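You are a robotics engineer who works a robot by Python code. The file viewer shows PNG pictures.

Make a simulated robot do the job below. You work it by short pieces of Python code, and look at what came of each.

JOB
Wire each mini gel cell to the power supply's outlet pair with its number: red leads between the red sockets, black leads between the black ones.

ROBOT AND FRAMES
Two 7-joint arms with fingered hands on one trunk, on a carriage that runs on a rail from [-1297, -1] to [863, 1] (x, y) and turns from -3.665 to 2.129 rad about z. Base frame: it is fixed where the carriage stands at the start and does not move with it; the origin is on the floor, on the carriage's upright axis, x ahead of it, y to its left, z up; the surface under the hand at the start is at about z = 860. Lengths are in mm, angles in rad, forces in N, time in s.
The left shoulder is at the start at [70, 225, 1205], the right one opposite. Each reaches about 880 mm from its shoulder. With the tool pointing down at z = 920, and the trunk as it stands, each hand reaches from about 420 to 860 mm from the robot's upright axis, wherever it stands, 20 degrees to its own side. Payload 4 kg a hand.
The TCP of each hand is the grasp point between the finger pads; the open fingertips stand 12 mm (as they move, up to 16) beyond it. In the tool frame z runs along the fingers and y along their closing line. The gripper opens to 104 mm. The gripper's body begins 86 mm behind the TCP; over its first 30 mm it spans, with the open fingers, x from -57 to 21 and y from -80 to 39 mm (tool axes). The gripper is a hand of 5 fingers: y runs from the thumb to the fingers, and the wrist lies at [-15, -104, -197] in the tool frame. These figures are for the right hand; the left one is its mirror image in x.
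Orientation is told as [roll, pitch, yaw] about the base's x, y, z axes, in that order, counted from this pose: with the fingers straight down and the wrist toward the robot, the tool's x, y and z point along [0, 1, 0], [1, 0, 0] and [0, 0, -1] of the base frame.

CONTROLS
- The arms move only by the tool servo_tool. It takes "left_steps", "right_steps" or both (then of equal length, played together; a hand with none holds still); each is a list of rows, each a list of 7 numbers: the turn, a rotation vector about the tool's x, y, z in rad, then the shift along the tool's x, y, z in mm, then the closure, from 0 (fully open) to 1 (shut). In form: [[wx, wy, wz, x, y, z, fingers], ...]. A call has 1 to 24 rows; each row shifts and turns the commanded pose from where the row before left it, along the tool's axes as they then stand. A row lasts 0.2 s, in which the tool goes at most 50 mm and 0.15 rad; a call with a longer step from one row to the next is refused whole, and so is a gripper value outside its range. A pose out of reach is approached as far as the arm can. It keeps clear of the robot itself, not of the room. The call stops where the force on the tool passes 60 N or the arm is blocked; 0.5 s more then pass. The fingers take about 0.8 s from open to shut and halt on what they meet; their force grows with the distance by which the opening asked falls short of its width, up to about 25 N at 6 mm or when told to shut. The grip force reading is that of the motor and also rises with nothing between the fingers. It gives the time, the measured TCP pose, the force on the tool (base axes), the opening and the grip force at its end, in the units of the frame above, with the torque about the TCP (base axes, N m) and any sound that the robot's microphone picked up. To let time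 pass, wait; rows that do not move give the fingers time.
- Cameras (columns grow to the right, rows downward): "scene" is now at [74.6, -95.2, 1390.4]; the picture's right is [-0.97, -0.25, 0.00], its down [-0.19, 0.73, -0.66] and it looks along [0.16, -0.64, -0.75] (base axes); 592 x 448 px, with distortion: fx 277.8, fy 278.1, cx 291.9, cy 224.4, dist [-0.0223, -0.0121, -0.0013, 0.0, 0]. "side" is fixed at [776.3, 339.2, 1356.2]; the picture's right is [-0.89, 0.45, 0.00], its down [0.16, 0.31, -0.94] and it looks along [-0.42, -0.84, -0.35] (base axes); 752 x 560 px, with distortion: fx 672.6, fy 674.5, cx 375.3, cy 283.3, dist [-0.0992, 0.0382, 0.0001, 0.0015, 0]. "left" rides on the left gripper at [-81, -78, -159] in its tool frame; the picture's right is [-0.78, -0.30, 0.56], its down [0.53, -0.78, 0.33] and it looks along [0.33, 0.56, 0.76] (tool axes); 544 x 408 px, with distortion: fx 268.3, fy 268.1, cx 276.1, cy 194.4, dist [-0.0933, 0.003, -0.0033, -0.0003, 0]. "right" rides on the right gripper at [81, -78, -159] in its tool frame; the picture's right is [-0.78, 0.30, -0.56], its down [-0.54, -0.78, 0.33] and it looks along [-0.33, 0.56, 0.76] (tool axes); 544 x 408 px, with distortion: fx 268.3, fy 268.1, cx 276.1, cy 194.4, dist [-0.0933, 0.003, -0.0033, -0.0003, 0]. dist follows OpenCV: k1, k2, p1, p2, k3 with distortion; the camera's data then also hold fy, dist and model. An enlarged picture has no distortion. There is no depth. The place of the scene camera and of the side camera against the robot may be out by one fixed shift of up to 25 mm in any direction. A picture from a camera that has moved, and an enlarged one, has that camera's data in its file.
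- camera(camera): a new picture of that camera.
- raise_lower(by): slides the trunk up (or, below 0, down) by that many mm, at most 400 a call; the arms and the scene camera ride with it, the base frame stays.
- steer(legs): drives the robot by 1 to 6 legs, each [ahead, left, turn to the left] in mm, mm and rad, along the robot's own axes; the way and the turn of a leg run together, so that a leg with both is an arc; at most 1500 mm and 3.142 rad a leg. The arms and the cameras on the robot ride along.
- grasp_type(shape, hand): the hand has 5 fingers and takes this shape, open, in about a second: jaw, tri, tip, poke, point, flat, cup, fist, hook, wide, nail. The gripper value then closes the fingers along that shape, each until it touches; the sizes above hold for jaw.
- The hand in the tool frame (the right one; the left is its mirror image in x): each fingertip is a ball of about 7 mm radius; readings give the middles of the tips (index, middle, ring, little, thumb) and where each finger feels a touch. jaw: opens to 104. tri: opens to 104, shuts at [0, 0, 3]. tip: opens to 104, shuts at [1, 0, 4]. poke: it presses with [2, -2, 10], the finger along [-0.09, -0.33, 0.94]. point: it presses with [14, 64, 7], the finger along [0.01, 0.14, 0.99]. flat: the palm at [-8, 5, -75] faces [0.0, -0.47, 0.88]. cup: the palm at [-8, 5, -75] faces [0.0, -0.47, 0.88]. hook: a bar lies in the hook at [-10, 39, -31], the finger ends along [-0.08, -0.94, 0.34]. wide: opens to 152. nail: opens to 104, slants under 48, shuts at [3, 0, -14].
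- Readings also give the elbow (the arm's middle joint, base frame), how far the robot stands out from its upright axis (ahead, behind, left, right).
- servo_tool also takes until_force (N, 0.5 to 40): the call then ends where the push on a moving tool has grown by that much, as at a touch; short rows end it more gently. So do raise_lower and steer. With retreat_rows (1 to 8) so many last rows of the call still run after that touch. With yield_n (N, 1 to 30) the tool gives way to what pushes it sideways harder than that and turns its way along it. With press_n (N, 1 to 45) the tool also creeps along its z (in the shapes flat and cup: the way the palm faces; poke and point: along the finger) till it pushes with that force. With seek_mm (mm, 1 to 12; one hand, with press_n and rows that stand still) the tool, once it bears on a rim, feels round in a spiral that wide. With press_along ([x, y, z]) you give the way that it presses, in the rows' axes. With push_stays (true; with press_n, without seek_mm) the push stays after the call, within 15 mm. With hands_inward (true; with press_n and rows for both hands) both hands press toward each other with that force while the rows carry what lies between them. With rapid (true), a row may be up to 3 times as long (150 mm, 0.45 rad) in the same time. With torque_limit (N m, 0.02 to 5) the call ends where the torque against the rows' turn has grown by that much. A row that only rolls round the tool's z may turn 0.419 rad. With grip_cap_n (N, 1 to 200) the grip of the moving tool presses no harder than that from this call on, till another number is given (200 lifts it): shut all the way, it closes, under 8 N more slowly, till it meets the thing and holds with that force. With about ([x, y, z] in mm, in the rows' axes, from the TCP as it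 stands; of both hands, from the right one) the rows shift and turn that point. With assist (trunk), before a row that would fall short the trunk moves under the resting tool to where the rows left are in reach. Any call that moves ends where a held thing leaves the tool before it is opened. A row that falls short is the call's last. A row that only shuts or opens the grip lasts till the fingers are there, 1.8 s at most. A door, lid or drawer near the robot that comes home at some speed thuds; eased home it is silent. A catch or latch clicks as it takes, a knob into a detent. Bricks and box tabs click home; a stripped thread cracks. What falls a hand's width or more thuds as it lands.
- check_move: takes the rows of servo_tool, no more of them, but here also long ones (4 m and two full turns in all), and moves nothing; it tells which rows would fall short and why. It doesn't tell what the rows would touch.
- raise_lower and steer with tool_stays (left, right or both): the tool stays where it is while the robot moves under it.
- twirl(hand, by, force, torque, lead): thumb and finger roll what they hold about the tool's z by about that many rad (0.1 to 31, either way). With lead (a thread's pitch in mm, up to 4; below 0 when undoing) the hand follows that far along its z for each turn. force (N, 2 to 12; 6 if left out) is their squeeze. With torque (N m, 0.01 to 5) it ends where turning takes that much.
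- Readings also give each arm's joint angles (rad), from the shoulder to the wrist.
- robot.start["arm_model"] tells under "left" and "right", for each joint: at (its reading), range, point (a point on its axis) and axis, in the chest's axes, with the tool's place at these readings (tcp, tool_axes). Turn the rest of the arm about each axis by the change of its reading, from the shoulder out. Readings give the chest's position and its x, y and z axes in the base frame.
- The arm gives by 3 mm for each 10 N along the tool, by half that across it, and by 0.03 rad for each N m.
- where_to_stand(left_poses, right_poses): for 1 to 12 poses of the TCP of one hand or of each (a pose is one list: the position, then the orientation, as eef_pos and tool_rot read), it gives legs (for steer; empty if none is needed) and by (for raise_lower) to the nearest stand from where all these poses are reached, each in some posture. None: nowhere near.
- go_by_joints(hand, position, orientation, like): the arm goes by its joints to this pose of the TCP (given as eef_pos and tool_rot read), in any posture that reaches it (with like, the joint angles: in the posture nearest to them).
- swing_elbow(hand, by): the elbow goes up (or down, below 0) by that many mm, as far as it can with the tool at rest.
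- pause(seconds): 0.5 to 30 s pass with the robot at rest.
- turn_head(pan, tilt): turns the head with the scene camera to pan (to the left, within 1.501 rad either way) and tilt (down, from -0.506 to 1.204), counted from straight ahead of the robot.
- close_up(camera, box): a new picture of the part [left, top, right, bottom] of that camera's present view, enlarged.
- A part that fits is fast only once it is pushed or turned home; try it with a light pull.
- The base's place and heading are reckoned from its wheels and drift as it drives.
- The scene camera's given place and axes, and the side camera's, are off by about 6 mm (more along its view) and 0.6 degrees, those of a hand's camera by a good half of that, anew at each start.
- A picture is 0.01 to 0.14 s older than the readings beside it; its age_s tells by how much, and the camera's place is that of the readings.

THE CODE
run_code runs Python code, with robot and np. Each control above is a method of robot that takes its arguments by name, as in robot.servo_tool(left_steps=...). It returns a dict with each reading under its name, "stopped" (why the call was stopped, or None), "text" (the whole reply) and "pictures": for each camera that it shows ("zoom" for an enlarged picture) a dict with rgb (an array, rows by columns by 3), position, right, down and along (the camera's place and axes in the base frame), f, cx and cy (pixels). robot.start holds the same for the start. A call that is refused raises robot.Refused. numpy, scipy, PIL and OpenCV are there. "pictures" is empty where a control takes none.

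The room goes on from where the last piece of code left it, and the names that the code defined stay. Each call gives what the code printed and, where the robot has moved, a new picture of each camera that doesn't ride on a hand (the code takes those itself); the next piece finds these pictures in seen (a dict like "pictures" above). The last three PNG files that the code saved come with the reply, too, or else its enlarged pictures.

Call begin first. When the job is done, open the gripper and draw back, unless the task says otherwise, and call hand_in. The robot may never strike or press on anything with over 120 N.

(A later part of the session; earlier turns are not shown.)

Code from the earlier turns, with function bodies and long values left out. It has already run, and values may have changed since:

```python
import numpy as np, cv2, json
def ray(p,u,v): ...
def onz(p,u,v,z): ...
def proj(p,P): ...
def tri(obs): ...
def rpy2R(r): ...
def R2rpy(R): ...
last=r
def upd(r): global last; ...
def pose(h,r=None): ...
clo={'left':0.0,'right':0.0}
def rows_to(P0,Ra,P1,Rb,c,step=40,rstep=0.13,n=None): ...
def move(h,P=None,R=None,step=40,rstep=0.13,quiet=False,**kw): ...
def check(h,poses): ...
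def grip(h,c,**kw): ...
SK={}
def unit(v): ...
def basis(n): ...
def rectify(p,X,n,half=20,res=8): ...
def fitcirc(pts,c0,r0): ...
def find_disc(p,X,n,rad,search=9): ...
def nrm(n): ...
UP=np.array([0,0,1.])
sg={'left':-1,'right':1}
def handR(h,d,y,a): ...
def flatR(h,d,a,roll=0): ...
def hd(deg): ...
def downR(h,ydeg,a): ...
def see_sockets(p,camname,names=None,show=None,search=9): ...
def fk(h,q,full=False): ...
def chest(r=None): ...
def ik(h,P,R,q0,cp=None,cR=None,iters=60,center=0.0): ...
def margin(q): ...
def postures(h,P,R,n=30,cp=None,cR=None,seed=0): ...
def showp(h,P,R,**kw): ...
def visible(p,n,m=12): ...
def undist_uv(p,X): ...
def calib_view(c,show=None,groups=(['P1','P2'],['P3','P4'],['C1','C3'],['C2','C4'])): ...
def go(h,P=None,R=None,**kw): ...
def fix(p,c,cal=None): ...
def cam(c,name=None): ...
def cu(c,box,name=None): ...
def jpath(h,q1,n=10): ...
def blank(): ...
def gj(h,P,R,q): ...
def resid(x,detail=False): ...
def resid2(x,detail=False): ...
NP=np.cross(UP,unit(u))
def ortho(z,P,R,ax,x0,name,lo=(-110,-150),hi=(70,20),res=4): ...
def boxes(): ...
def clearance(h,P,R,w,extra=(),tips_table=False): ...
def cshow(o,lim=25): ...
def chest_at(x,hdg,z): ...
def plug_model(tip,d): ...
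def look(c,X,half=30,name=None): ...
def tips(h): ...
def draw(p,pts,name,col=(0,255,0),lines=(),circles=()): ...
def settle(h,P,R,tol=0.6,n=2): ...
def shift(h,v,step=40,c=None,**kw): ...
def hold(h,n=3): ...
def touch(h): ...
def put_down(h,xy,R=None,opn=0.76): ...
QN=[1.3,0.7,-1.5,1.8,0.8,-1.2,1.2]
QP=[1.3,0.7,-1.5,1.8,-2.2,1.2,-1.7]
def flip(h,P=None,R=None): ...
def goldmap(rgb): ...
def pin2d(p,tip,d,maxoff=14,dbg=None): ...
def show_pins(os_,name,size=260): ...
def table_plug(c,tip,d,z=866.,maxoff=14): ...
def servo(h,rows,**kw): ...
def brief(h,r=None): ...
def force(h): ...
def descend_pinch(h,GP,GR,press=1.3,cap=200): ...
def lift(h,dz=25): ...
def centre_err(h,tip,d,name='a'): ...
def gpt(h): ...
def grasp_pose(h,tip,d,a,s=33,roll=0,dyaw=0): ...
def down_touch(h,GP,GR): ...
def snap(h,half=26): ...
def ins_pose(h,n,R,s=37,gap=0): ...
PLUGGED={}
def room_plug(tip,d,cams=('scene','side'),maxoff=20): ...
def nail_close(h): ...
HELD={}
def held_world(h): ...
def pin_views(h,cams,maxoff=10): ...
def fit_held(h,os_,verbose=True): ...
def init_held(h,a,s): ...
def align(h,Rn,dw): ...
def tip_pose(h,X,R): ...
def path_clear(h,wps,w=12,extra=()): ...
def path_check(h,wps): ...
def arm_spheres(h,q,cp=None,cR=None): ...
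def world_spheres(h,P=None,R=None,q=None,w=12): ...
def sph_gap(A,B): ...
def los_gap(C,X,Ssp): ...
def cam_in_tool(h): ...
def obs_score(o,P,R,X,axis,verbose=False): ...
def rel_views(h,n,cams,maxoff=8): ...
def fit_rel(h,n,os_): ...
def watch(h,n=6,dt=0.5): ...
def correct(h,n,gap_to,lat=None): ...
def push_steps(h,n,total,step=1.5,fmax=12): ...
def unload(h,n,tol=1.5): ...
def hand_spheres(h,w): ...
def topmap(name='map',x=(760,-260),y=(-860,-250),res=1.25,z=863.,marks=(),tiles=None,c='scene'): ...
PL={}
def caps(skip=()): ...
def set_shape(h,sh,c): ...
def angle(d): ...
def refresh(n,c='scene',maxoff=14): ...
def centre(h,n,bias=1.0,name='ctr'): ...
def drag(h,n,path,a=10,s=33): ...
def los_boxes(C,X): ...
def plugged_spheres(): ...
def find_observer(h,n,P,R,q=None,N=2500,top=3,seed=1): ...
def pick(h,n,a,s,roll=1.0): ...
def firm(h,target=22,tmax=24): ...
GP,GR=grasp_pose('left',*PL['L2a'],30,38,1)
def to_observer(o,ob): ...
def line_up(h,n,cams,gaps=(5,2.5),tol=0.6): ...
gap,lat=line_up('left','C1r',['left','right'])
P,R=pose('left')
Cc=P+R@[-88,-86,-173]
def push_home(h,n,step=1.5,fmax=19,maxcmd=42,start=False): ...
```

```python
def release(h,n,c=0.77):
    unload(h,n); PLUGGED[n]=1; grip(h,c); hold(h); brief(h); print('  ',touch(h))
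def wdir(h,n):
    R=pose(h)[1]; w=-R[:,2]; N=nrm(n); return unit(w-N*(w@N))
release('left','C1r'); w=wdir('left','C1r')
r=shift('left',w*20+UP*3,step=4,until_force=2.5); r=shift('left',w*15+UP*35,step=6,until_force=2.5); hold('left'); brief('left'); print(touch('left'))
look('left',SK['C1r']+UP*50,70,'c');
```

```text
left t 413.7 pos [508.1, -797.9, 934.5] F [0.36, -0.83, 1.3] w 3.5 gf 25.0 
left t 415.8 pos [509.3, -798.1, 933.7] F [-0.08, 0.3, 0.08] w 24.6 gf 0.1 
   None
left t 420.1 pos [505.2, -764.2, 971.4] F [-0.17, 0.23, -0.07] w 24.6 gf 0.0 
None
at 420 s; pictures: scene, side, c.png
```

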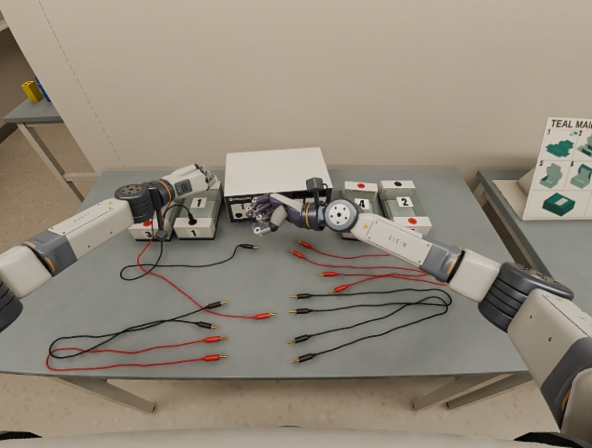

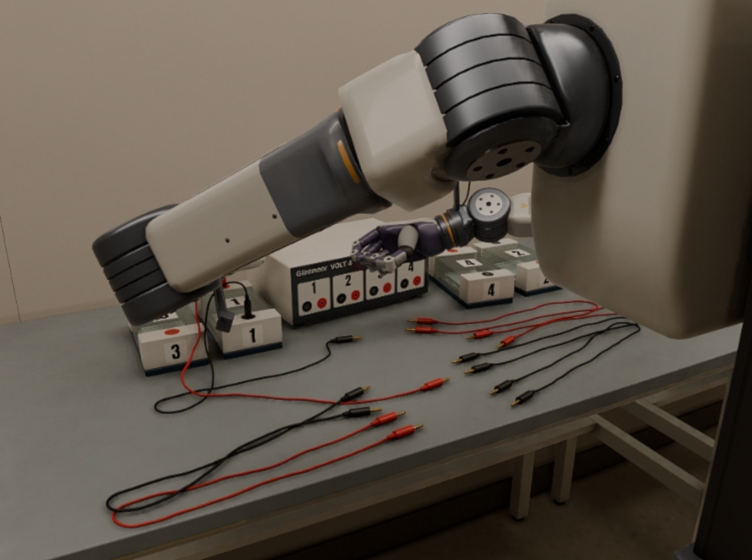

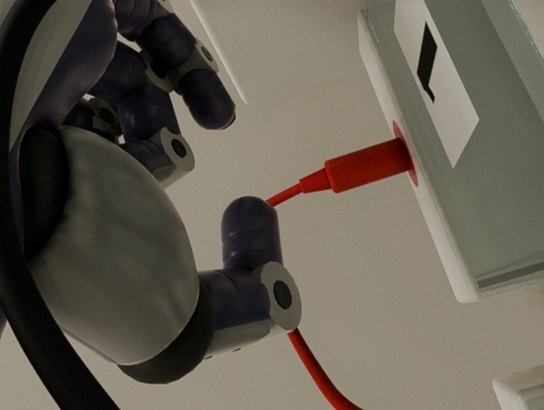

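```python
def base_x(): return last['robot x, y, heading'][0]
def park(h,z=1150):
    P,R=pose(h); x=base_x()-sg[h]*340
    if P[2]<1080: shift(h,UP*(1080-P[2]),step=25)
    Pt=np.array([x,-480,z]); Rt=flatR(h,hd(sg[h]*90),20); t=path_check(h,[(Pt,Rt)])
    if t.startswith('every'): move(h,Pt,Rt,quiet=True)
    else:
        print('  park by joints:',t[:120]); q=np.array(last[h+'_joint angles']); q1,e,_=ik(h,Pt,Rt,QP if q[5]>0 else QN,center=0.3); assert e<1e-3; gj(h,Pt,Rt,q1)
    print('  parked',h,last[h+'_joint angles'])
r=shift('left',UP*70,step=12,until_force=2.5); brief('left')
park('right'); park('left')
def stand_table(h,poses,seeds,xs,zs):
    for z in zs:
        row=[]
        for x in xs:
            cp,cR=chest_at(x,-np.pi/2,z); ms=[]; el=9e9
            for (P,R),q0 in zip(poses,seeds):
                q,e,pp=ik(h,P,R,q0,cp,cR,center=0.4,iters=50); m=margin(q); m[3]=min(m[3],q[3]-0.45); ms.append(m.min() if e<2e-3 else -9); el=min(el,pp[3][2])
            row.append('%d:%s e%d'%(x,'/'.join('%.1f'%m if m>-5 else 'X' for m in ms),el))
        print(z,' | '.join(row))
refresh('L3a'); refresh('L3b'); refresh('L2b',maxoff=25)
GP,GR=grasp_pose('left',*PL['L3a'],24,36,1); print(cshow(clearance('left',GP,GR,23,caps(['L3a'])),10)); init_held('left',20,36)
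for yd in [-95,-105,-115]: print(yd,cshow(clearance('left',*tip_pose('left',SK['C3k']-UP*20,downR('left',yd,20)),22),14))
QC=[1.0,0.6,-1.0,1.0,0.2,-0.5,-0.5]
stand_table('left',[(GP,GR),tip_pose('left',SK['C3k']-UP*20,downR('left',-108,20))],[QN,QC],[350,450,550],[1200,1250,1300])
```

```text
left t 423.4 pos [505.8, -763.2, 1040.6] F [0.4, 0.0, -0.4] w 24.6 gf 0.0 
  parked right [1.236, 1.564, -1.152, 2.101, -1.62, 0.925, -2.459]
  parked left [2.197, 1.578, -2.1, 2.093, 1.543, -0.939, 0.66]
   L3a scene [ 390.2 -424.1  866. ] -74 L 19.4
   L3b scene [ 403.4 -360.3  866. ] -102 L 19.2
Traceback (most recent call last):
  File "code69", line 22, in <module>
    refresh('L3a'); refresh('L3b'); refresh('L2b',maxoff=25)
                                    ~~~~~~~^^^^^^^^^^^^^^^^^
  File "code59", line 13, in refresh
    t,d,o=table_plug(c,*PL[n],maxoff=maxoff); assert t is not None,'not found'; print('  ',n,c,t,angle(d),'L %.1f'%o['L']); PL[n]=(t,d); return o
                                                     ^^^^^^^^^^^^^
AssertionError: not found
at 432 s; pictures: scene, side, 741_zoom.png, 743_zoom.png, 745_zoom.png
```

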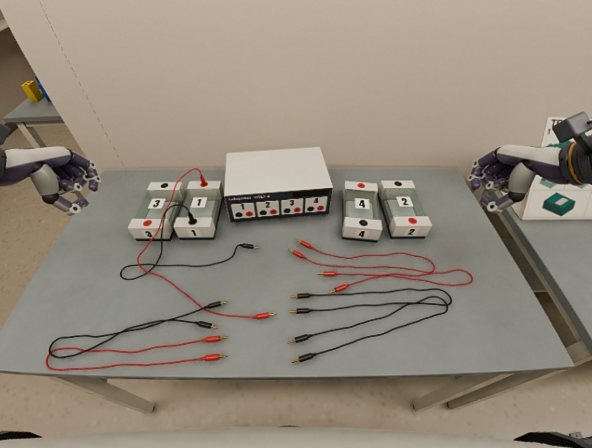

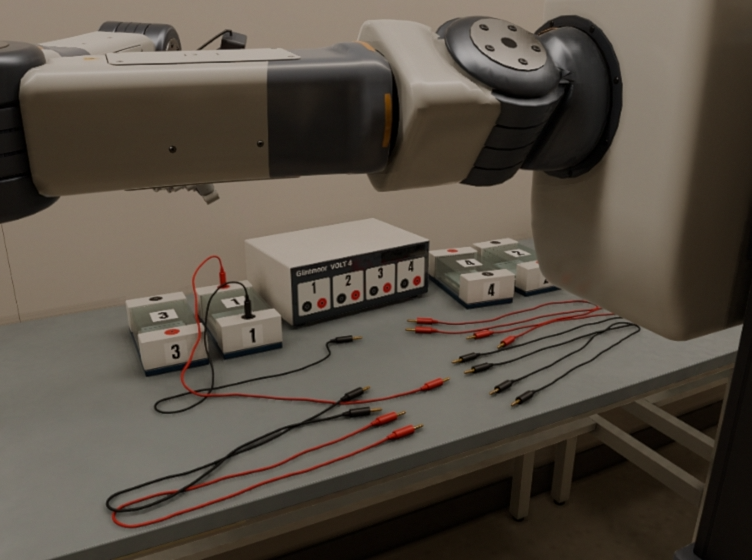

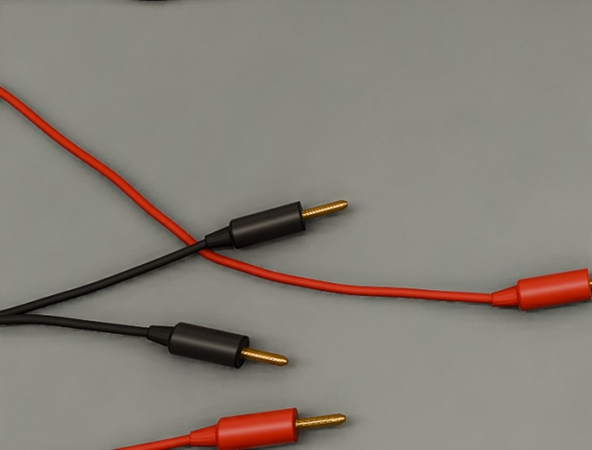

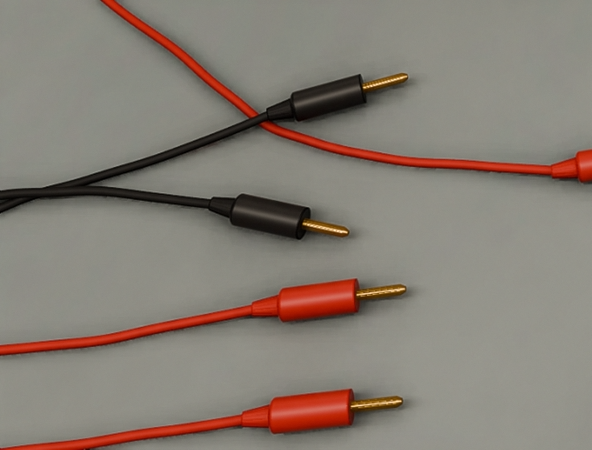

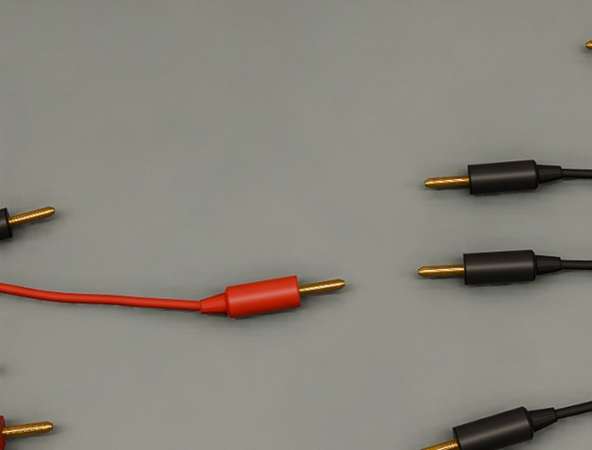

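```python
PL['L2b']=(np.array([277,-393,866.]),hd(-85)); refresh('L2b')
GP,GR=grasp_pose('left',*PL['L2b'],25,36,1); print(cshow(clearance('left',GP,GR,23,caps(['L2b'])),10)); init_held('left',21,36)
QS=[1.4,0.3,-1.8,1.4,-2.1,1.6,-0.2]
for roll in [0,15,30]:
    print(roll,cshow(clearance('left',*tip_pose('left',SK['P1r']-NP*20,flatR('left',-NP,21,roll)),22),20))
stand_table('left',[(GP,GR),tip_pose('left',SK['P1r']-NP*20,flatR('left',-NP,21,15))],[QP,QS],[50,150,250,350],[1200,1250,1300,1350])
stand_table('left',[(GP,GR),tip_pose('left',SK['P1r']-NP*20,flatR('left',-NP,21,15))],[QN,[1.4,0.3,-1.8,1.4,1.0,-1.6,2.7]],[50,150,250,350],[1200,1300])
blank()
```

```text
L2b scene [ 273. -393.  866.] -81 L 17.9
{'table': 2.9}
0 {'PS': 8.7}
15 {'PS': 8.7}
30 {'PS': 8.7, 'table': 17.5}
1200 50:0.0/0.6 e1159 | 150:0.0/0.6 e1010 | 250:X/0.5 e1058 | 350:0.1/0.4 e1139
1250 50:0.3/0.7 e1065 | 150:X/0.6 e997 | 250:X/0.6 e1081 | 350:X/0.3 e1169
1300 50:0.2/0.7 e1084 | 150:X/0.7 e1013 | 250:X/0.6 e1103 | 350:X/0.3 e1203
1350 50:0.2/0.7 e1114 | 150:X/0.6 e1049 | 250:X/0.5 e1126 | 350:X/0.1 e1219
1200 50:0.1/0.3 e1072 | 150:0.1/0.2 e1053 | 250:0.1/0.1 e962 | 350:0.3/0.1 e908
1300 50:0.4/0.4 e1079 | 150:0.3/0.3 e1056 | 250:0.4/0.3 e1028 | 350:0.5/0.2 e982
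at 432 s; pictures: blank.png
```

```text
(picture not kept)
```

```python
for roll in [0,15,30]:
    Rs=flatR('left',-NP,21,roll); W=[(GP+UP*70,GR),(GP,GR),(GP+UP*50,GR),tip_pose('left',SK['P1r']+NP*90+UP*20,Rs),tip_pose('left',SK['P1r']+NP*30,Rs),tip_pose('left',SK['P1r']-NP*20,Rs)]
    print(roll,path_clear('left',W),path_check('left',W))
    P,R=tip_pose('left',SK['P1r']+NP*3,Rs); q=ik('left',P,R,[1.4,0.3,-1.8,1.4,1.0,-1.6,2.7],center=0.1)[0]; Hs=world_spheres('left',P,R,q)
    print('  los side %.0f scene %.0f'%tuple(los_gap(cam(c)['position'],SK['P1r']+NP*5,Hs) for c in ['side','scene']))
    OB=find_observer('left','P1r',P,R,q,N=6000)
```

```text
0 {'table': 3.0, 'PS': 8.7} every row is in reach
  los side -7 scene -43
15 {'table': 3.0, 'PS': 8.7} every row is in reach
  los side -4 scene -25
  obs [  44.4 -596.1 1001.6] [1.07, 0.3, -1.8] {'los': 10.0, 'az': 46.0, 'el': 20.7, 'dist': 500.2, 'clear': 51.9, 'gap': 186.3, 'margin': 0.9}
  obs [  74.3 -671.1 1007.7] [1.3, 0.34, -1.79] {'los': 11.6, 'az': 48.4, 'el': 13.3, 'dist': 477.7, 'clear': 43.1, 'gap': 167.7, 'margin': 0.7}
30 {'table': 3.0, 'PS': 8.7} every row is in reach
  los side -11 scene -19
  obs [ 250.4 -544.8  938. ] [1.16, 0.43, -1.21] {'los': 7.7, 'az': 51.7, 'el': 24.2, 'dist': 309.0, 'clear': 41.1, 'gap': 65.1, 'margin': 0.4}
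  obs [ 105.8 -647.9  980.7] [0.84, 0.3, -2.0] {'los': 11.7, 'az': 53.3, 'el': 15.8, 'dist': 404.8, 'clear': 43.6, 'gap': 179.9, 'margin': 0.6}
  obs [ 133.4 -585.5 1011.3] [0.93, 0.4, -1.75] {'los': 10.5, 'az': 50.2, 'el': 19.9, 'dist': 430.9, 'clear': 71.5, 'gap': 147.4, 'margin': 0.8}
at 432 s; pictures: scene, side
```

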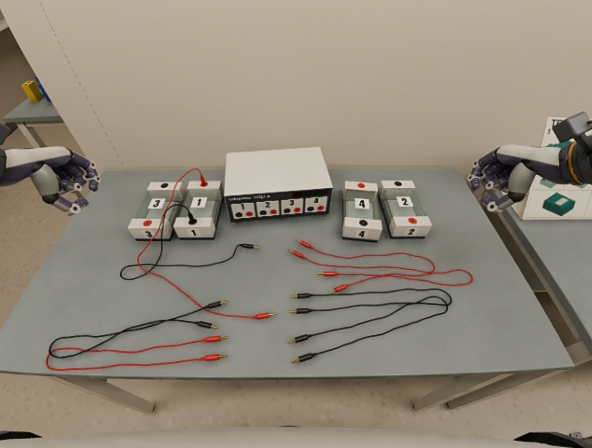

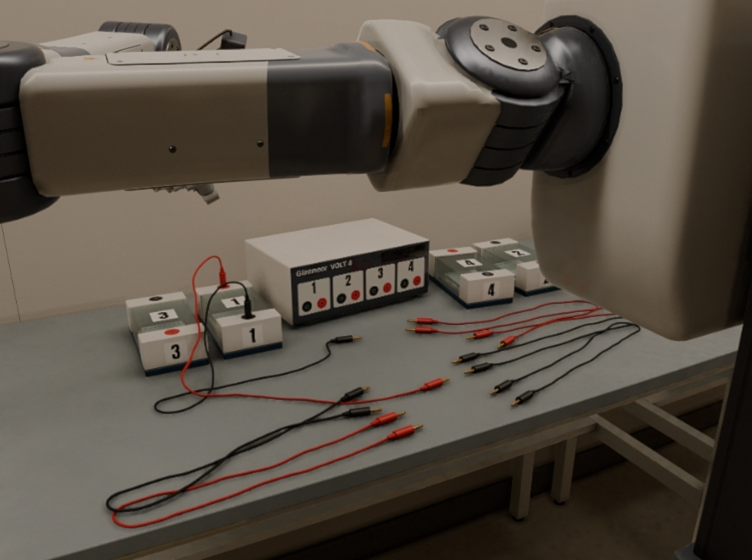

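```python
refresh('L1b')
GP,GR=grasp_pose('left',*PL['L1b'],26,36,1); init_held('left',22,36); Rs=flatR('left',-NP,22,25)
W=[(GP+UP*70,GR),(GP,GR),(GP+UP*50,GR),tip_pose('left',SK['P1k']+NP*70+UP*20,Rs),tip_pose('left',SK['P1k']+NP*30,Rs),tip_pose('left',SK['P1k']-NP*20,Rs)]
c=path_clear('left',W,22); t=path_check('left',W); print(c,t)
assert t.startswith('every') and min(c.values())>1.5
go('left',[420,-540,1020],GR,quiet=True)
pick('left','L1b',26,36); servo('left',[[0,0,0,0,0,0,1.0]]*8,grip_cap_n=200); shift('left',UP*20,step=10); brief('left')
V=pin_views('left',['left','side','scene']); fit_held('left',V); print(last['left_joint angles'],last['left_elbow'])
```

```text
L1b scene [ 326.2 -582.7  866. ] -100 L 18.9
{'table': 2.9, 'C1': 6.2, 'PS': 8.7} every row is in reach
  clear {'table': 2.8, 'C1': 6.2}
left t 441.0 pos [357.7, -587.8, 854.5] F [0.24, 0.33, 1.01] w 22.1 gf 0.1 
  touch [[3.0, 21.4, -8.3], None, None, None, None] [array([ 357.8, -608.1,  866.9]), array([ 365.1, -569.9,  869.4])]
  hand cam: tip [ 327.1 -583.   866. ] s 34.8, plug off toward index -0.1, yaw 0.0
left t 443.3 pos [356.8, -588.5, 854.1] F [0.27, -0.22, 2.72] w 6.9 gf 4.9 
   [[-1.6, 6.5, -11.8], None, None, None, [-2.5, -7.2, -13.3]]
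left t 444.9 pos [356.9, -588.3, 860.3] F [-0.11, 0.02, -0.23] w 6.9 gf 2.5 
   [[-3.0, 3.6, -12.3], None, None, None, [-2.4, -6.5, -13.7]]
left t 447.5 pos [356.6, -589.0, 881.1] F [-0.5, -0.5, -0.9] w 5.3 gf 11.7 
  held: tip [-33.2  -3.9   3.8] sd [0.3 0.3 0.6] lean 24.6 side -3.2 s 35.5 axis at grip [ -1.   -1.9 -10.9]
   res [('left', [-0.0, 0.0, -0.0]), ('side', [-0.1, -0.0, -0.1]), ('scene', [0.5, -0.9, 0.1])]
[1.3, 0.705, -1.955, 1.541, 0.801, -0.318, 1.396] [679.1, -330.7, 1224.8]
at 447 s; pictures: scene, side, ctr.png
```

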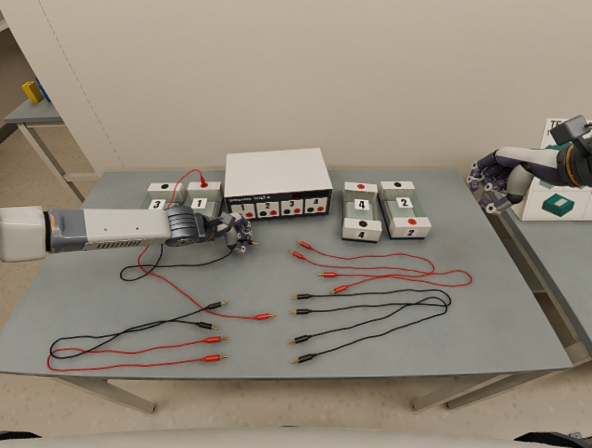

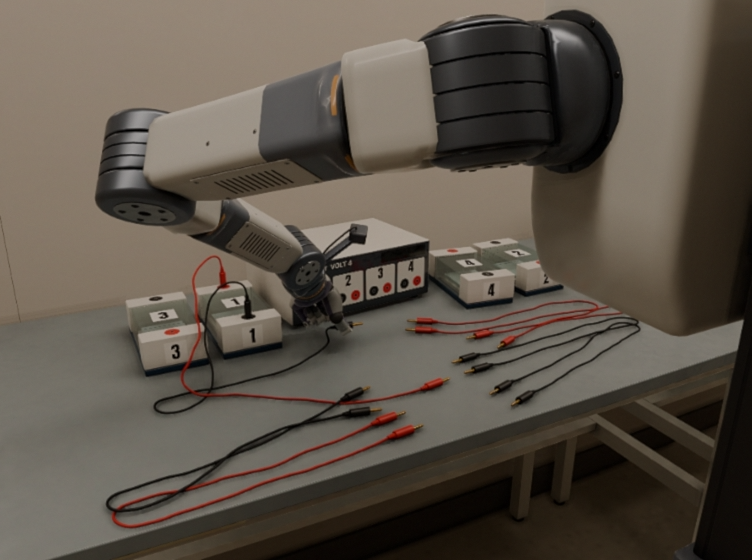

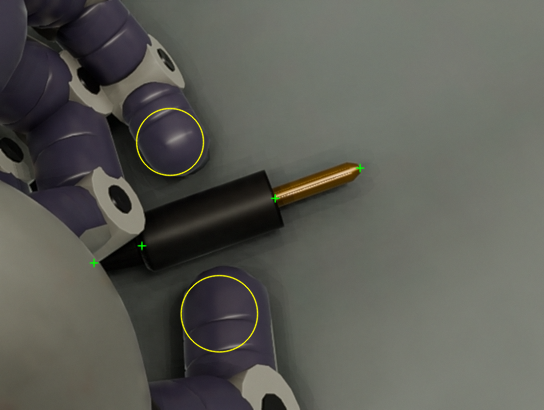

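```python
def run_path(h,W,step=18,rstep=0.1,minc=2,w=12):
    c=path_clear(h,W,w); t=path_check(h,W); print('  path',c,t)
    assert t.startswith('every') and all(v>minc for v in c.values())
    for P,R in W:
        r=move(h,P,R,step=step,rstep=rstep,quiet=True); assert not r['stopped']
    brief(h); print('  q',last[h+'_joint angles'],'elbow',last[h+'_elbow'],touch(h))
Rs=align('left',flatR('left',-NP,24,25),-NP)
run_path('left',[tip_pose('left',[335,-585,920],pose('left')[1]),tip_pose('left',SK['P1k']+NP*55+UP*20,Rs),tip_pose('left',SK['P1k']+NP*20,Rs)])
OB=find_observer('left','P1k',*tip_pose('left',SK['P1k']+NP*3,Rs),N=8000)
```

```text
path {'C1': 15.8, 'table': 25.8, 'PS': 28.5} every row is in reach
left t 453.8 pos [380.4, -624.9, 889.6] F [1.3, 0.0, 0.7] w 5.3 gf 11.5 
  q [0.935, 0.403, -1.243, 1.405, 0.6, -1.583, 2.876] elbow [590.2, -334.5, 1120.3] [[-3.5, 3.4, -12.1], None, None, None, [-4.4, -8.0, -13.5]]
  obs [ 115.8 -680.1 1025.5] [1.38, 0.16, -1.68] {'los': 11.6, 'az': 59.7, 'el': 13.3, 'dist': 477.7, 'clear': 45.7, 'gap': 191.0, 'margin': 0.3}
  obs [ 104.1 -667.7 1007.7] [1.3, 0.34, -1.79] {'los': 11.6, 'az': 59.7, 'el': 13.3, 'dist': 477.7, 'clear': 42.5, 'gap': 198.0, 'margin': 0.8}
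  obs [ 280.2 -541.4  938. ] [1.16, 0.43, -1.21] {'los': 5.9, 'az': 48.0, 'el': 24.2, 'dist': 309.0, 'clear': 41.0, 'gap': 64.8, 'margin': 0.5}
at 454 s; pictures: scene, side
```

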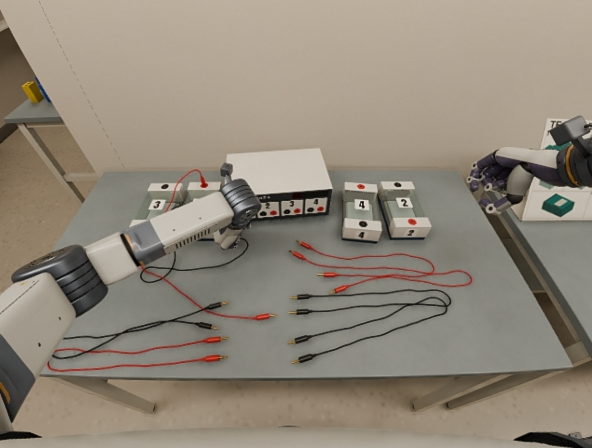

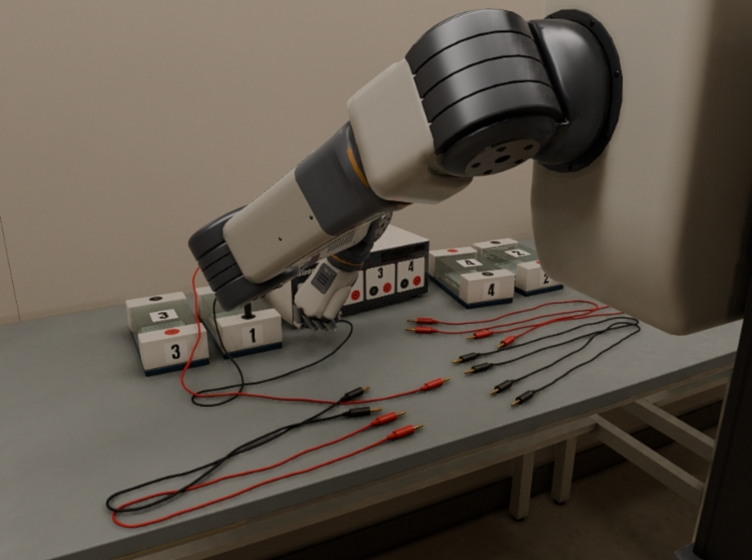

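```python
to_observer('right',OB[1])
gap,lat,d=fit_rel('left','P1k',rel_views('left','P1k',['left','right']))
```

```text
obs path {} every row is in reach
  gap to other arm 205
   left disc (array([ 0.2,  0. , -2.8]), np.float64(10.24), np.float64(0.99)) pin (np.float64(18.5), np.float64(3.9))
   right disc (array([ 2.2,  0.2, -1.9]), np.float64(10.13), np.float64(0.9)) pin (np.float64(19.7), np.float64(4.8))
  gap 20.7 lateral [0.2 0.  0.9] sd [0.2 0.3 0.2] tilt 2.1 [1.6 0.2 1.4] res [('left', [-0.0, -0.4, -0.0]), ('right', [-0.0, 0.4, -0.0])]
at 457 s; pictures: scene, side, rel.png
```

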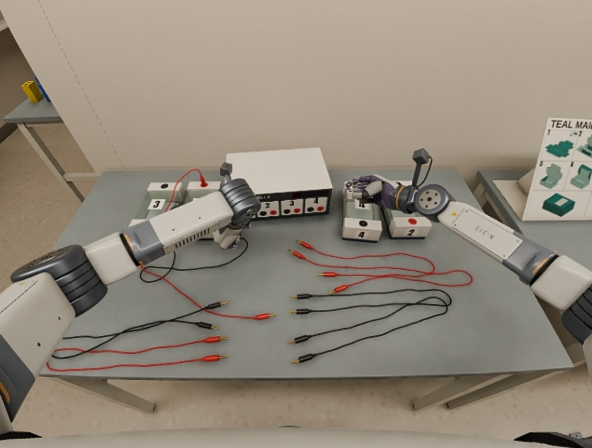

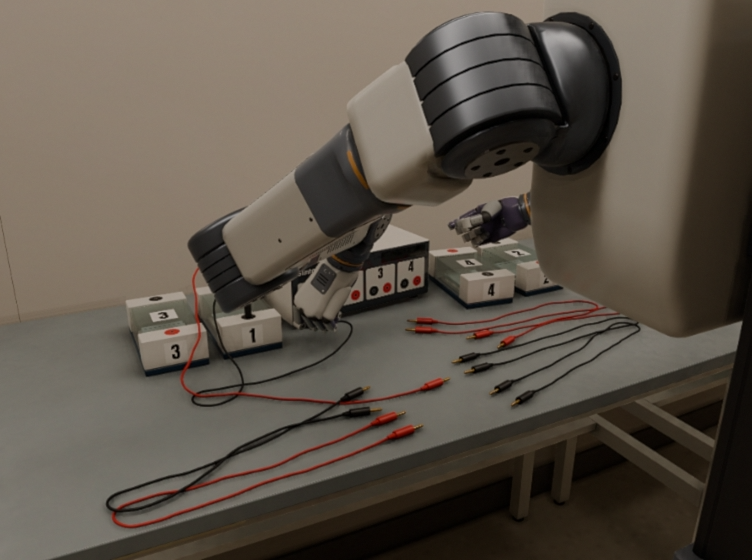

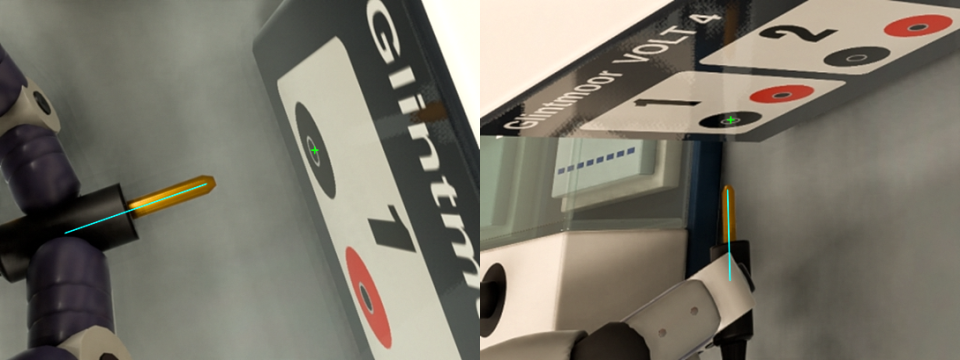

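```python
_pin2d=pin2d; GS=[0.36]
def goldmap(rgb):
    f=cv2.GaussianBlur(rgb.astype(np.float32),(0,0),0.7); R_,G,B=f[...,0],f[...,1],f[...,2]
    sat=(G-B)/(G+B+14); hue=(G+3)/(R_+3)
    return np.clip(sat/GS[0],0,1)*np.clip((hue-0.36)/0.14,0,1)*np.clip((1.0-hue)/0.1,0,1)
def pin2d(p,tip,d,maxoff=14):
    best=None
    for s0 in (0.36,0.5,0.65):
        GS[0]=s0; o=_pin2d(p,tip,d,maxoff)
        if o is not None and (best is None or abs(o['W']-3.9)+0.15<abs(best['W']-3.9)): best=o
        if best is not None and abs(best['W']-3.9)<0.35 and best['L']<20.5: break
    GS[0]=0.36; return best
gap,lat=line_up('left','P1k',['left','right'],gaps=(10,3))
print(cshow(clearance('left',pose('left')[0]-NP*(gap+20),pose('left')[1],12),12))
if np.linalg.norm(lat)<0.8: sn,why=push_home('left','P1k')
z=look('right',SK['P1r']+NP*10,45,'a'); print([(n,find_disc(z,SK[n],NP,9.9,6)[0]-SK[n]) for n in ['P1r','P2k']])
```

```text
left disc (array([-0., -0., -8.]), np.float64(8.15), np.float64(0.36)) pin (np.float64(18.4), np.float64(3.9))
   right disc (array([-0.8, -0.1,  1.8]), np.float64(10.04), np.float64(0.92)) pin (np.float64(18.7), np.float64(4.2))
  gap 10.5 lateral [-0.4 -0.   0.6] sd [0.9 0.4 0.6] tilt 1.1 [0.3 0.  1. ] res [('left', [-0.2, -1.3, 0.0]), ('right', [-0.0, 0.2, -0.0])]
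   left disc None pin (np.float64(18.4), np.float64(3.9))
   right disc (array([-0.6, -0.1,  1.4]), np.float64(10.07), np.float64(0.89)) pin (np.float64(18.0), np.float64(4.0))
  gap 2.7 lateral [0.1 0.  0.2] sd [0.9 0.4 0.6] tilt 0.8 [-0.4 -0.  -0.7] res [('left', [0.1, 0.1, -0.0]), ('right', [-0.0, -0.0, 0.0])]
{'PS': 6.1, 'C1': 6.6}
  depth:push/side -1.5:-0.0/0.2 0.7:-0.3/0.2 1.7:-0.3/0.3 3.9:0.1/0.3 3.1:0.6/0.4 5.0:1.0/0.8 6.6:2.0/0.8 8.0:2.7/1.7 8.1:3.5/1.4 9.5:2.1/1.8 11.3:2.7/2.1 13.4:2.8/1.6 13.7:5.7/1.0 14.2:6.8/1.0 15.0:7.8/0.8 15.1:10.2/0.8 18.4:10.9/0.5 19.0:9.0/0.9['snap'] 20.1:10.7/1.4
  end: home snapped True gf 25.5 F [ 0.1 10.8  0.5]
[('P1r', array([-1.8, -0.2,  0.9])), ('P2k', array([-1.7, -0.2,  0.9]))]
at 479 s; pictures: scene, side, rel.png, a.png
```

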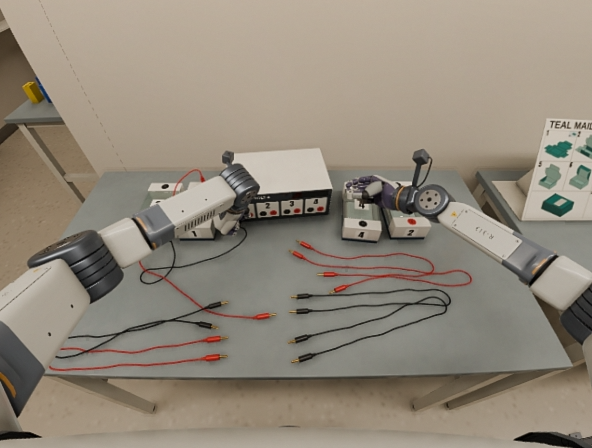

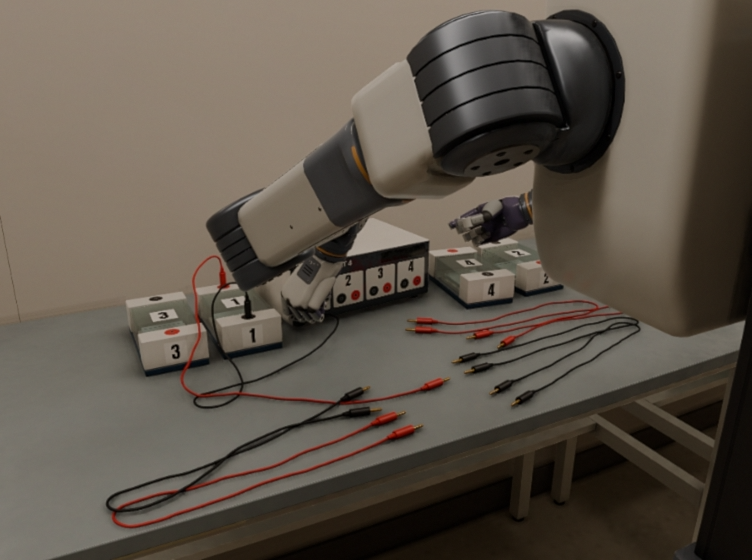

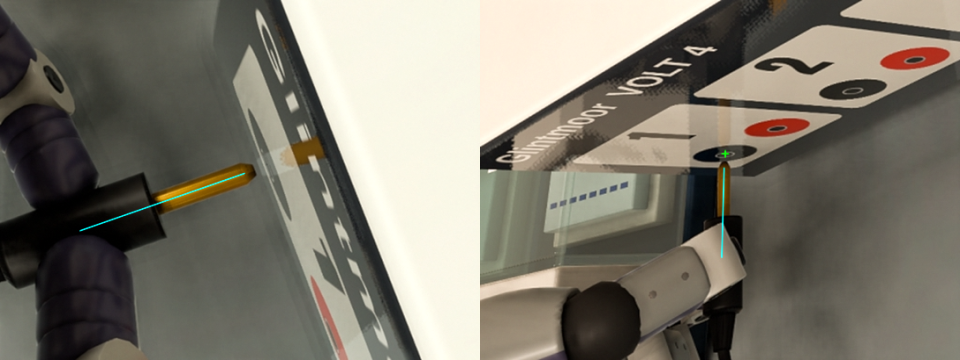

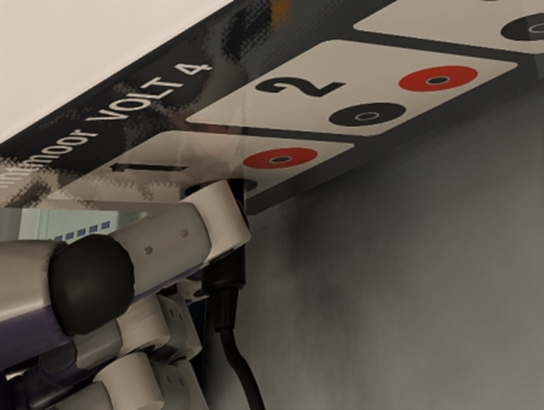

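```python
def leave_supply(h,n):
    release(h,n); w=wdir(h,n)
    r=shift(h,w*16+NP*4,step=4,until_force=2.5); r=shift(h,w*45+NP*20,step=8,until_force=2.5); hold(h); brief(h)
    shift(h,UP*60+NP*30,step=20)
leave_supply('left','P1k'); look('right',SK['P1r']+NP*20,45,'a')
park('right')
go('left',[400,-480,1030],flatR('left',hd(-60),15),quiet=True); print(last['left_joint angles'])
for a in [0,10,20]:
    GP,GR=grasp_pose('left',*PL['L2b'],a,33,1)
    for hdg in [-20,-5,10]:
        G2=grasp_pose('left',np.array([300,-500,866.])+hd(hdg)*33,hd(hdg),a,33,1)
        print(a,hdg,path_check('left',[(GP+UP*70,GR),(GP,GR),(G2[0]+UP*15,G2[1]),G2,(G2[0]+UP*60,G2[1])])[:110])
```

```text
left t 483.5 pos [384.9, -665.2, 888.3] F [0.6, 0.27, 0.4] w 4.0 gf 24.9 
left t 485.6 pos [382.9, -664.3, 887.1] F [-0.35, -0.09, 0.12] w 23.1 gf 0.1 
   None
left t 490.3 pos [406.1, -639.6, 944.9] F [-0.13, -0.25, 0.1] w 23.0 gf 0.1 
  OFF by 3.0 mm 0.004 rad
  parked right [1.138, 1.564, -1.059, 2.093, -1.614, 0.92, -2.473]
[1.173, 0.855, -1.466, 2.3, 0.552, -1.627, 2.014]
0 -20 every row is in reach
0 -5 every row is in reach
0 10 every row is in reach
10 -20 every row is in reach
10 -5 every row is in reach
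10 10 left hand would fall short: row 12 (row 12: joint 6, 7 at its end (1 is at the shoulder); short by 51.0 mm and
20 -20 every row is in reach
20 -5 every row is in reach
20 10 left hand would fall short: row 10, 11, 12 (row 10: joint 6, 7 at its end (1 is at the shoulder); short by 13.
at 498 s; pictures: scene, side, a.png
```

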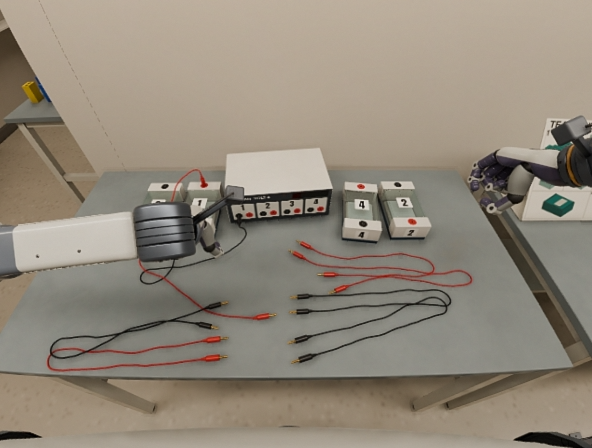

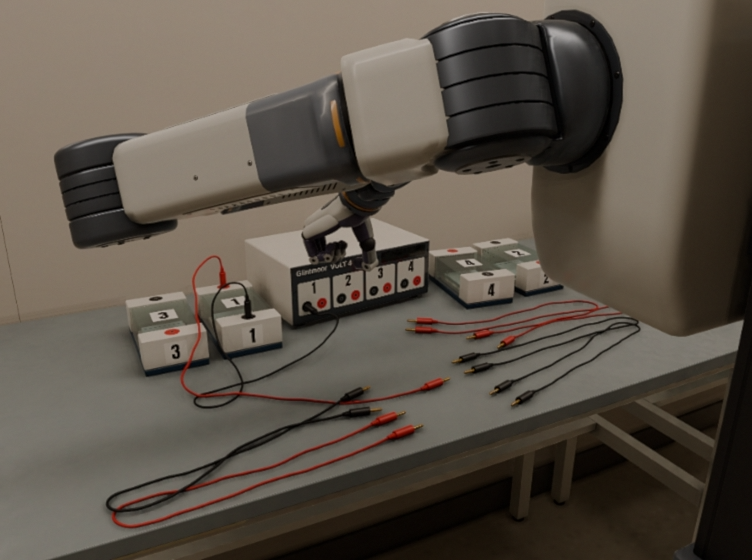

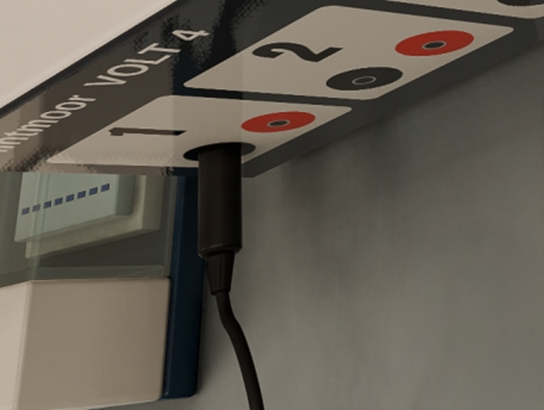

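```python
def lay(h,n,xy,hdg,a,s,via=(),hgt=14):
    "carry the held plug low and lay it with its grip point at xy"
    GP,GR=grasp_pose(h,np.array([*xy,866.])+hd(hdg)*s,hd(hdg),a,s,1.0); P0,R0_=pose(h)
    W=[(P0+UP*(hgt-6),R0_)]+list(via)+[(GP+UP*hgt,GR)]
    run_path(h,W,step=10,rstep=0.08,minc=1)
    move(h,GP+UP*6,GR,step=4,quiet=True); r=shift(h,-UP*11,step=1,until_force=1.5); brief(h); shift(h,UP*0.5); grip(h,0.77); shift(h,UP*12,step=4); shift(h,UP*20,step=10)
    PL[n]=(np.array([*xy,866.])+hd(hdg)*s,hd(hdg)); refresh(n,h,maxoff=25); shift(h,UP*50,step=20)
refresh('L2b')
pick('left','L2b',0,33); servo('left',[[0,0,0,0,0,0,1.0]]*3,grip_cap_n=14)
lay('left','L2b',(305,-500),10,0,33); park('left')
topmap(x=(760,140),y=(-720,-250),res=1.3)
```

```text
L2b scene [ 273.  -392.9  866. ] -81 L 17.9
  clear {'table': 3.1}
left t 506.0 pos [309.7, -388.1, 853.0] F [-0.28, 0.39, 1.12] w 23.1 gf 0.1 
  touch [[-5.9, 14.2, -6.6], None, None, None, None] [array([ 310.8, -407.5,  867.1]), array([ 304.1, -369.2,  868.7])]
  hand cam: tip [ 274.1 -392.9  866. ] s 33.6, plug off toward index -0.9, yaw 0.2
left t 508.4 pos [309.5, -387.8, 852.5] F [0.59, 0.67, 3.52] w 6.7 gf 5.1 
   [[-4.0, 4.2, -11.9], None, None, None, [-2.4, -7.0, -12.9]]
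left t 509.9 pos [309.8, -388.5, 860.1] F [-0.07, -0.15, 0.19] w 5.4 gf 5.0 
   [[-2.3, 3.2, -11.3], None, None, None, [-2.7, -8.3, -12.4]]
  path {'table': 10.7} every row is in reach
left t 516.0 pos [304.1, -496.1, 866.1] F [0.1, 0.5, -0.4] w 3.5 gf 14.4 
  q [1.031, 0.091, -1.518, 1.232, 0.92, -2.016, 2.904] elbow [483.7, -361.1, 1131.0] [[-2.8, 3.0, -11.8], None, None, None, [-2.4, -8.5, -13.1]]
left t 519.2 pos [305.4, -498.6, 854.8] F [0.9, 0.2, 0.0] w 3.6 gf 13.9 stop:stopped in row 9 (left hand): the force 
Traceback (most recent call last):
  File "code77", line 11, in <module>
    lay('left','L2b',(305,-500),10,0,33); park('left')
    ~~~^^^^^^^^^^^^^^^^^^^^^^^^^^^^^^^^^
  File "code77", line 8, in lay
    PL[n]=(np.array([*xy,866.])+hd(hdg)*s,hd(hdg)); refresh(n,h,maxoff=25); shift(h,UP*50,step=20)
                                                    ~~~~~~~^^^^^^^^^^^^^^^
  File "code59", line 13, in refresh
    t,d,o=table_plug(c,*PL[n],maxoff=maxoff); assert t is not None,'not found'; print('  ',n,c,t,angle(d),'L %.1f'%o['L']); PL[n]=(t,d); return o
                                                     ^^^^^^^^^^^^^
AssertionError: not found
at 523 s; pictures: scene, side, ctr.png
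```

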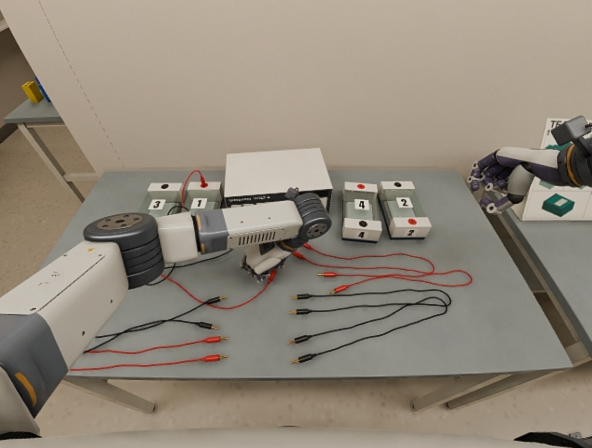

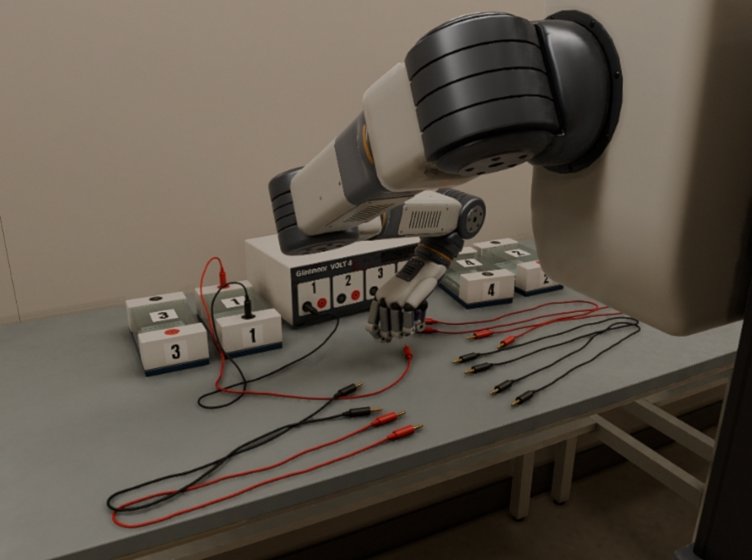

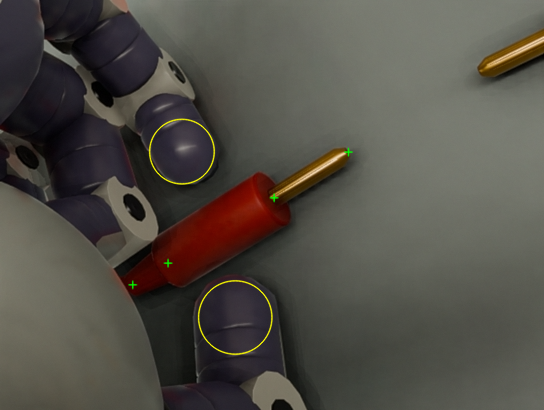

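```python
shift('left',UP*50,step=20); park('left')
topmap(x=(760,140),y=(-720,-250),res=1.3)
```

```text
OFF by 3.7 mm 0.010 rad
  parked left [1.892, 1.567, -1.798, 2.082, 1.543, -0.937, 0.653]
at 528 s; pictures: scene, side, map.png
```

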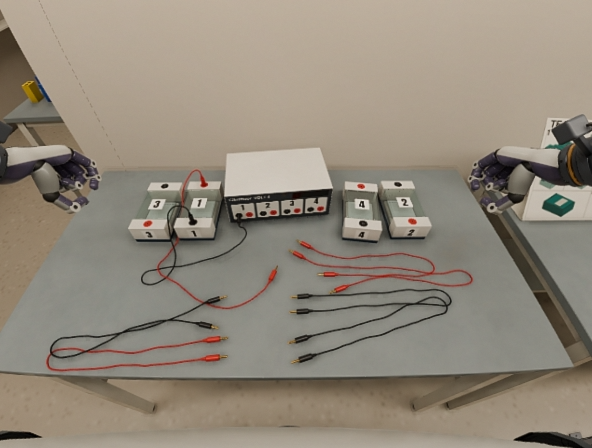

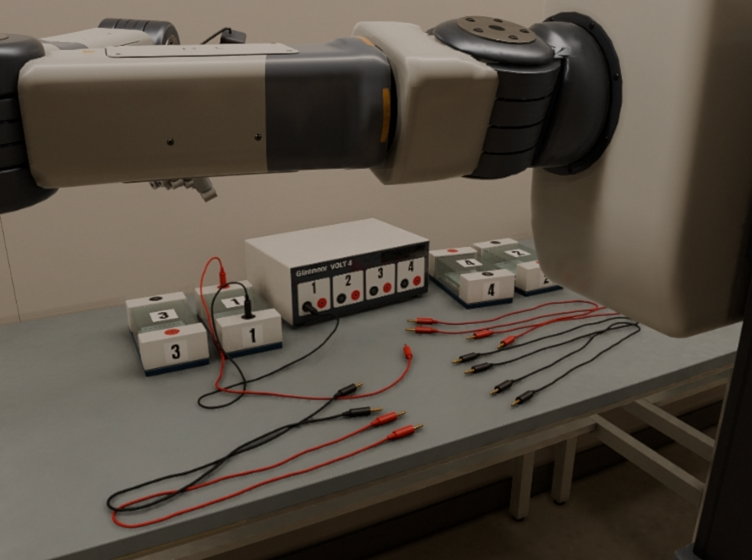

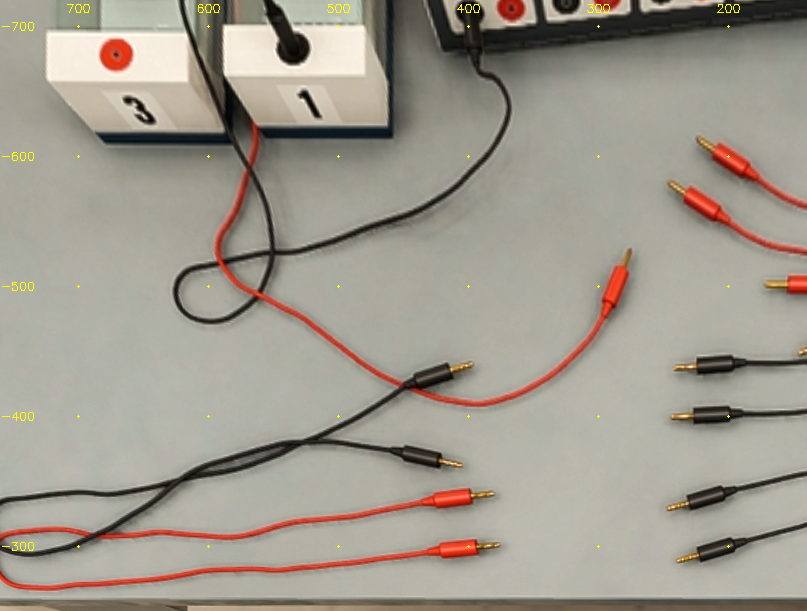

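```python
PL['L2b']=(np.array([276,-528,866.]),hd(-22)); refresh('L2b'); PL['L3a']=(np.array([396,-440,866.]),hd(-72)); refresh('L3a'); refresh('L3b')
GP,GR=grasp_pose('right',*PL['L2b'],26,36,1); init_held('right',23,36); print(cshow(clearance('right',GP,GR,23,caps(['L2b'])),10))
for roll in [25,30,35,40]: print(roll,cshow(clearance('right',*tip_pose('right',SK['P1r']-NP*19,flatR('right',-NP,23,roll)),12),20),cshow(clearance('right',*tip_pose('right',SK['P1r']-NP*19,flatR('right',-NP,23,roll)),22),10))
stand_table('right',[(GP,GR),tip_pose('right',SK['P1r']-NP*20,flatR('right',-NP,23,35))],[QS,QS],[350,450,550,650],[1200,1250,1300])
blank()
```

```text
L2b scene [ 274.5 -526.3  866. ] -22 L 13.5
   L3a scene [ 395.  -438.5  866. ] -72 L 19.5
   L3b scene [ 403.1 -360.3  866. ] -102 L 19.1
{'table': 2.8}
25 {'P1k': 1.3, 'P1kc': 5.2, 'PS': 9.7} {'P1k': 0.8, 'P1kc': 4.8, 'PS': 9.7}
30 {'P1k': 3.4, 'P1kc': 7.2, 'PS': 9.7} {'P1k': 3.0, 'P1kc': 6.9, 'PS': 9.7}
35 {'P1k': 5.6, 'P1kc': 9.2, 'PS': 9.7, 'table': 17.7} {'P1k': 5.2, 'P1kc': 9.0, 'PS': 9.7}
40 {'P1k': 7.5, 'PS': 9.7, 'P1kc': 11.2, 'table': 15.5} {'P1k': 7.0, 'PS': 9.7}
1200 350:0.3/0.6 e1162 | 450:0.3/0.8 e1159 | 550:0.3/0.8 e1153 | 650:0.3/0.9 e1149
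1250 350:0.3/0.6 e1180 | 450:0.3/0.8 e1180 | 550:0.3/0.8 e1177 | 650:0.3/0.9 e1175
1300 350:0.3/0.5 e1200 | 450:0.3/0.8 e1202 | 550:0.3/0.8 e1201 | 650:0.4/0.8 e1202
at 528 s; pictures: blank.png
```

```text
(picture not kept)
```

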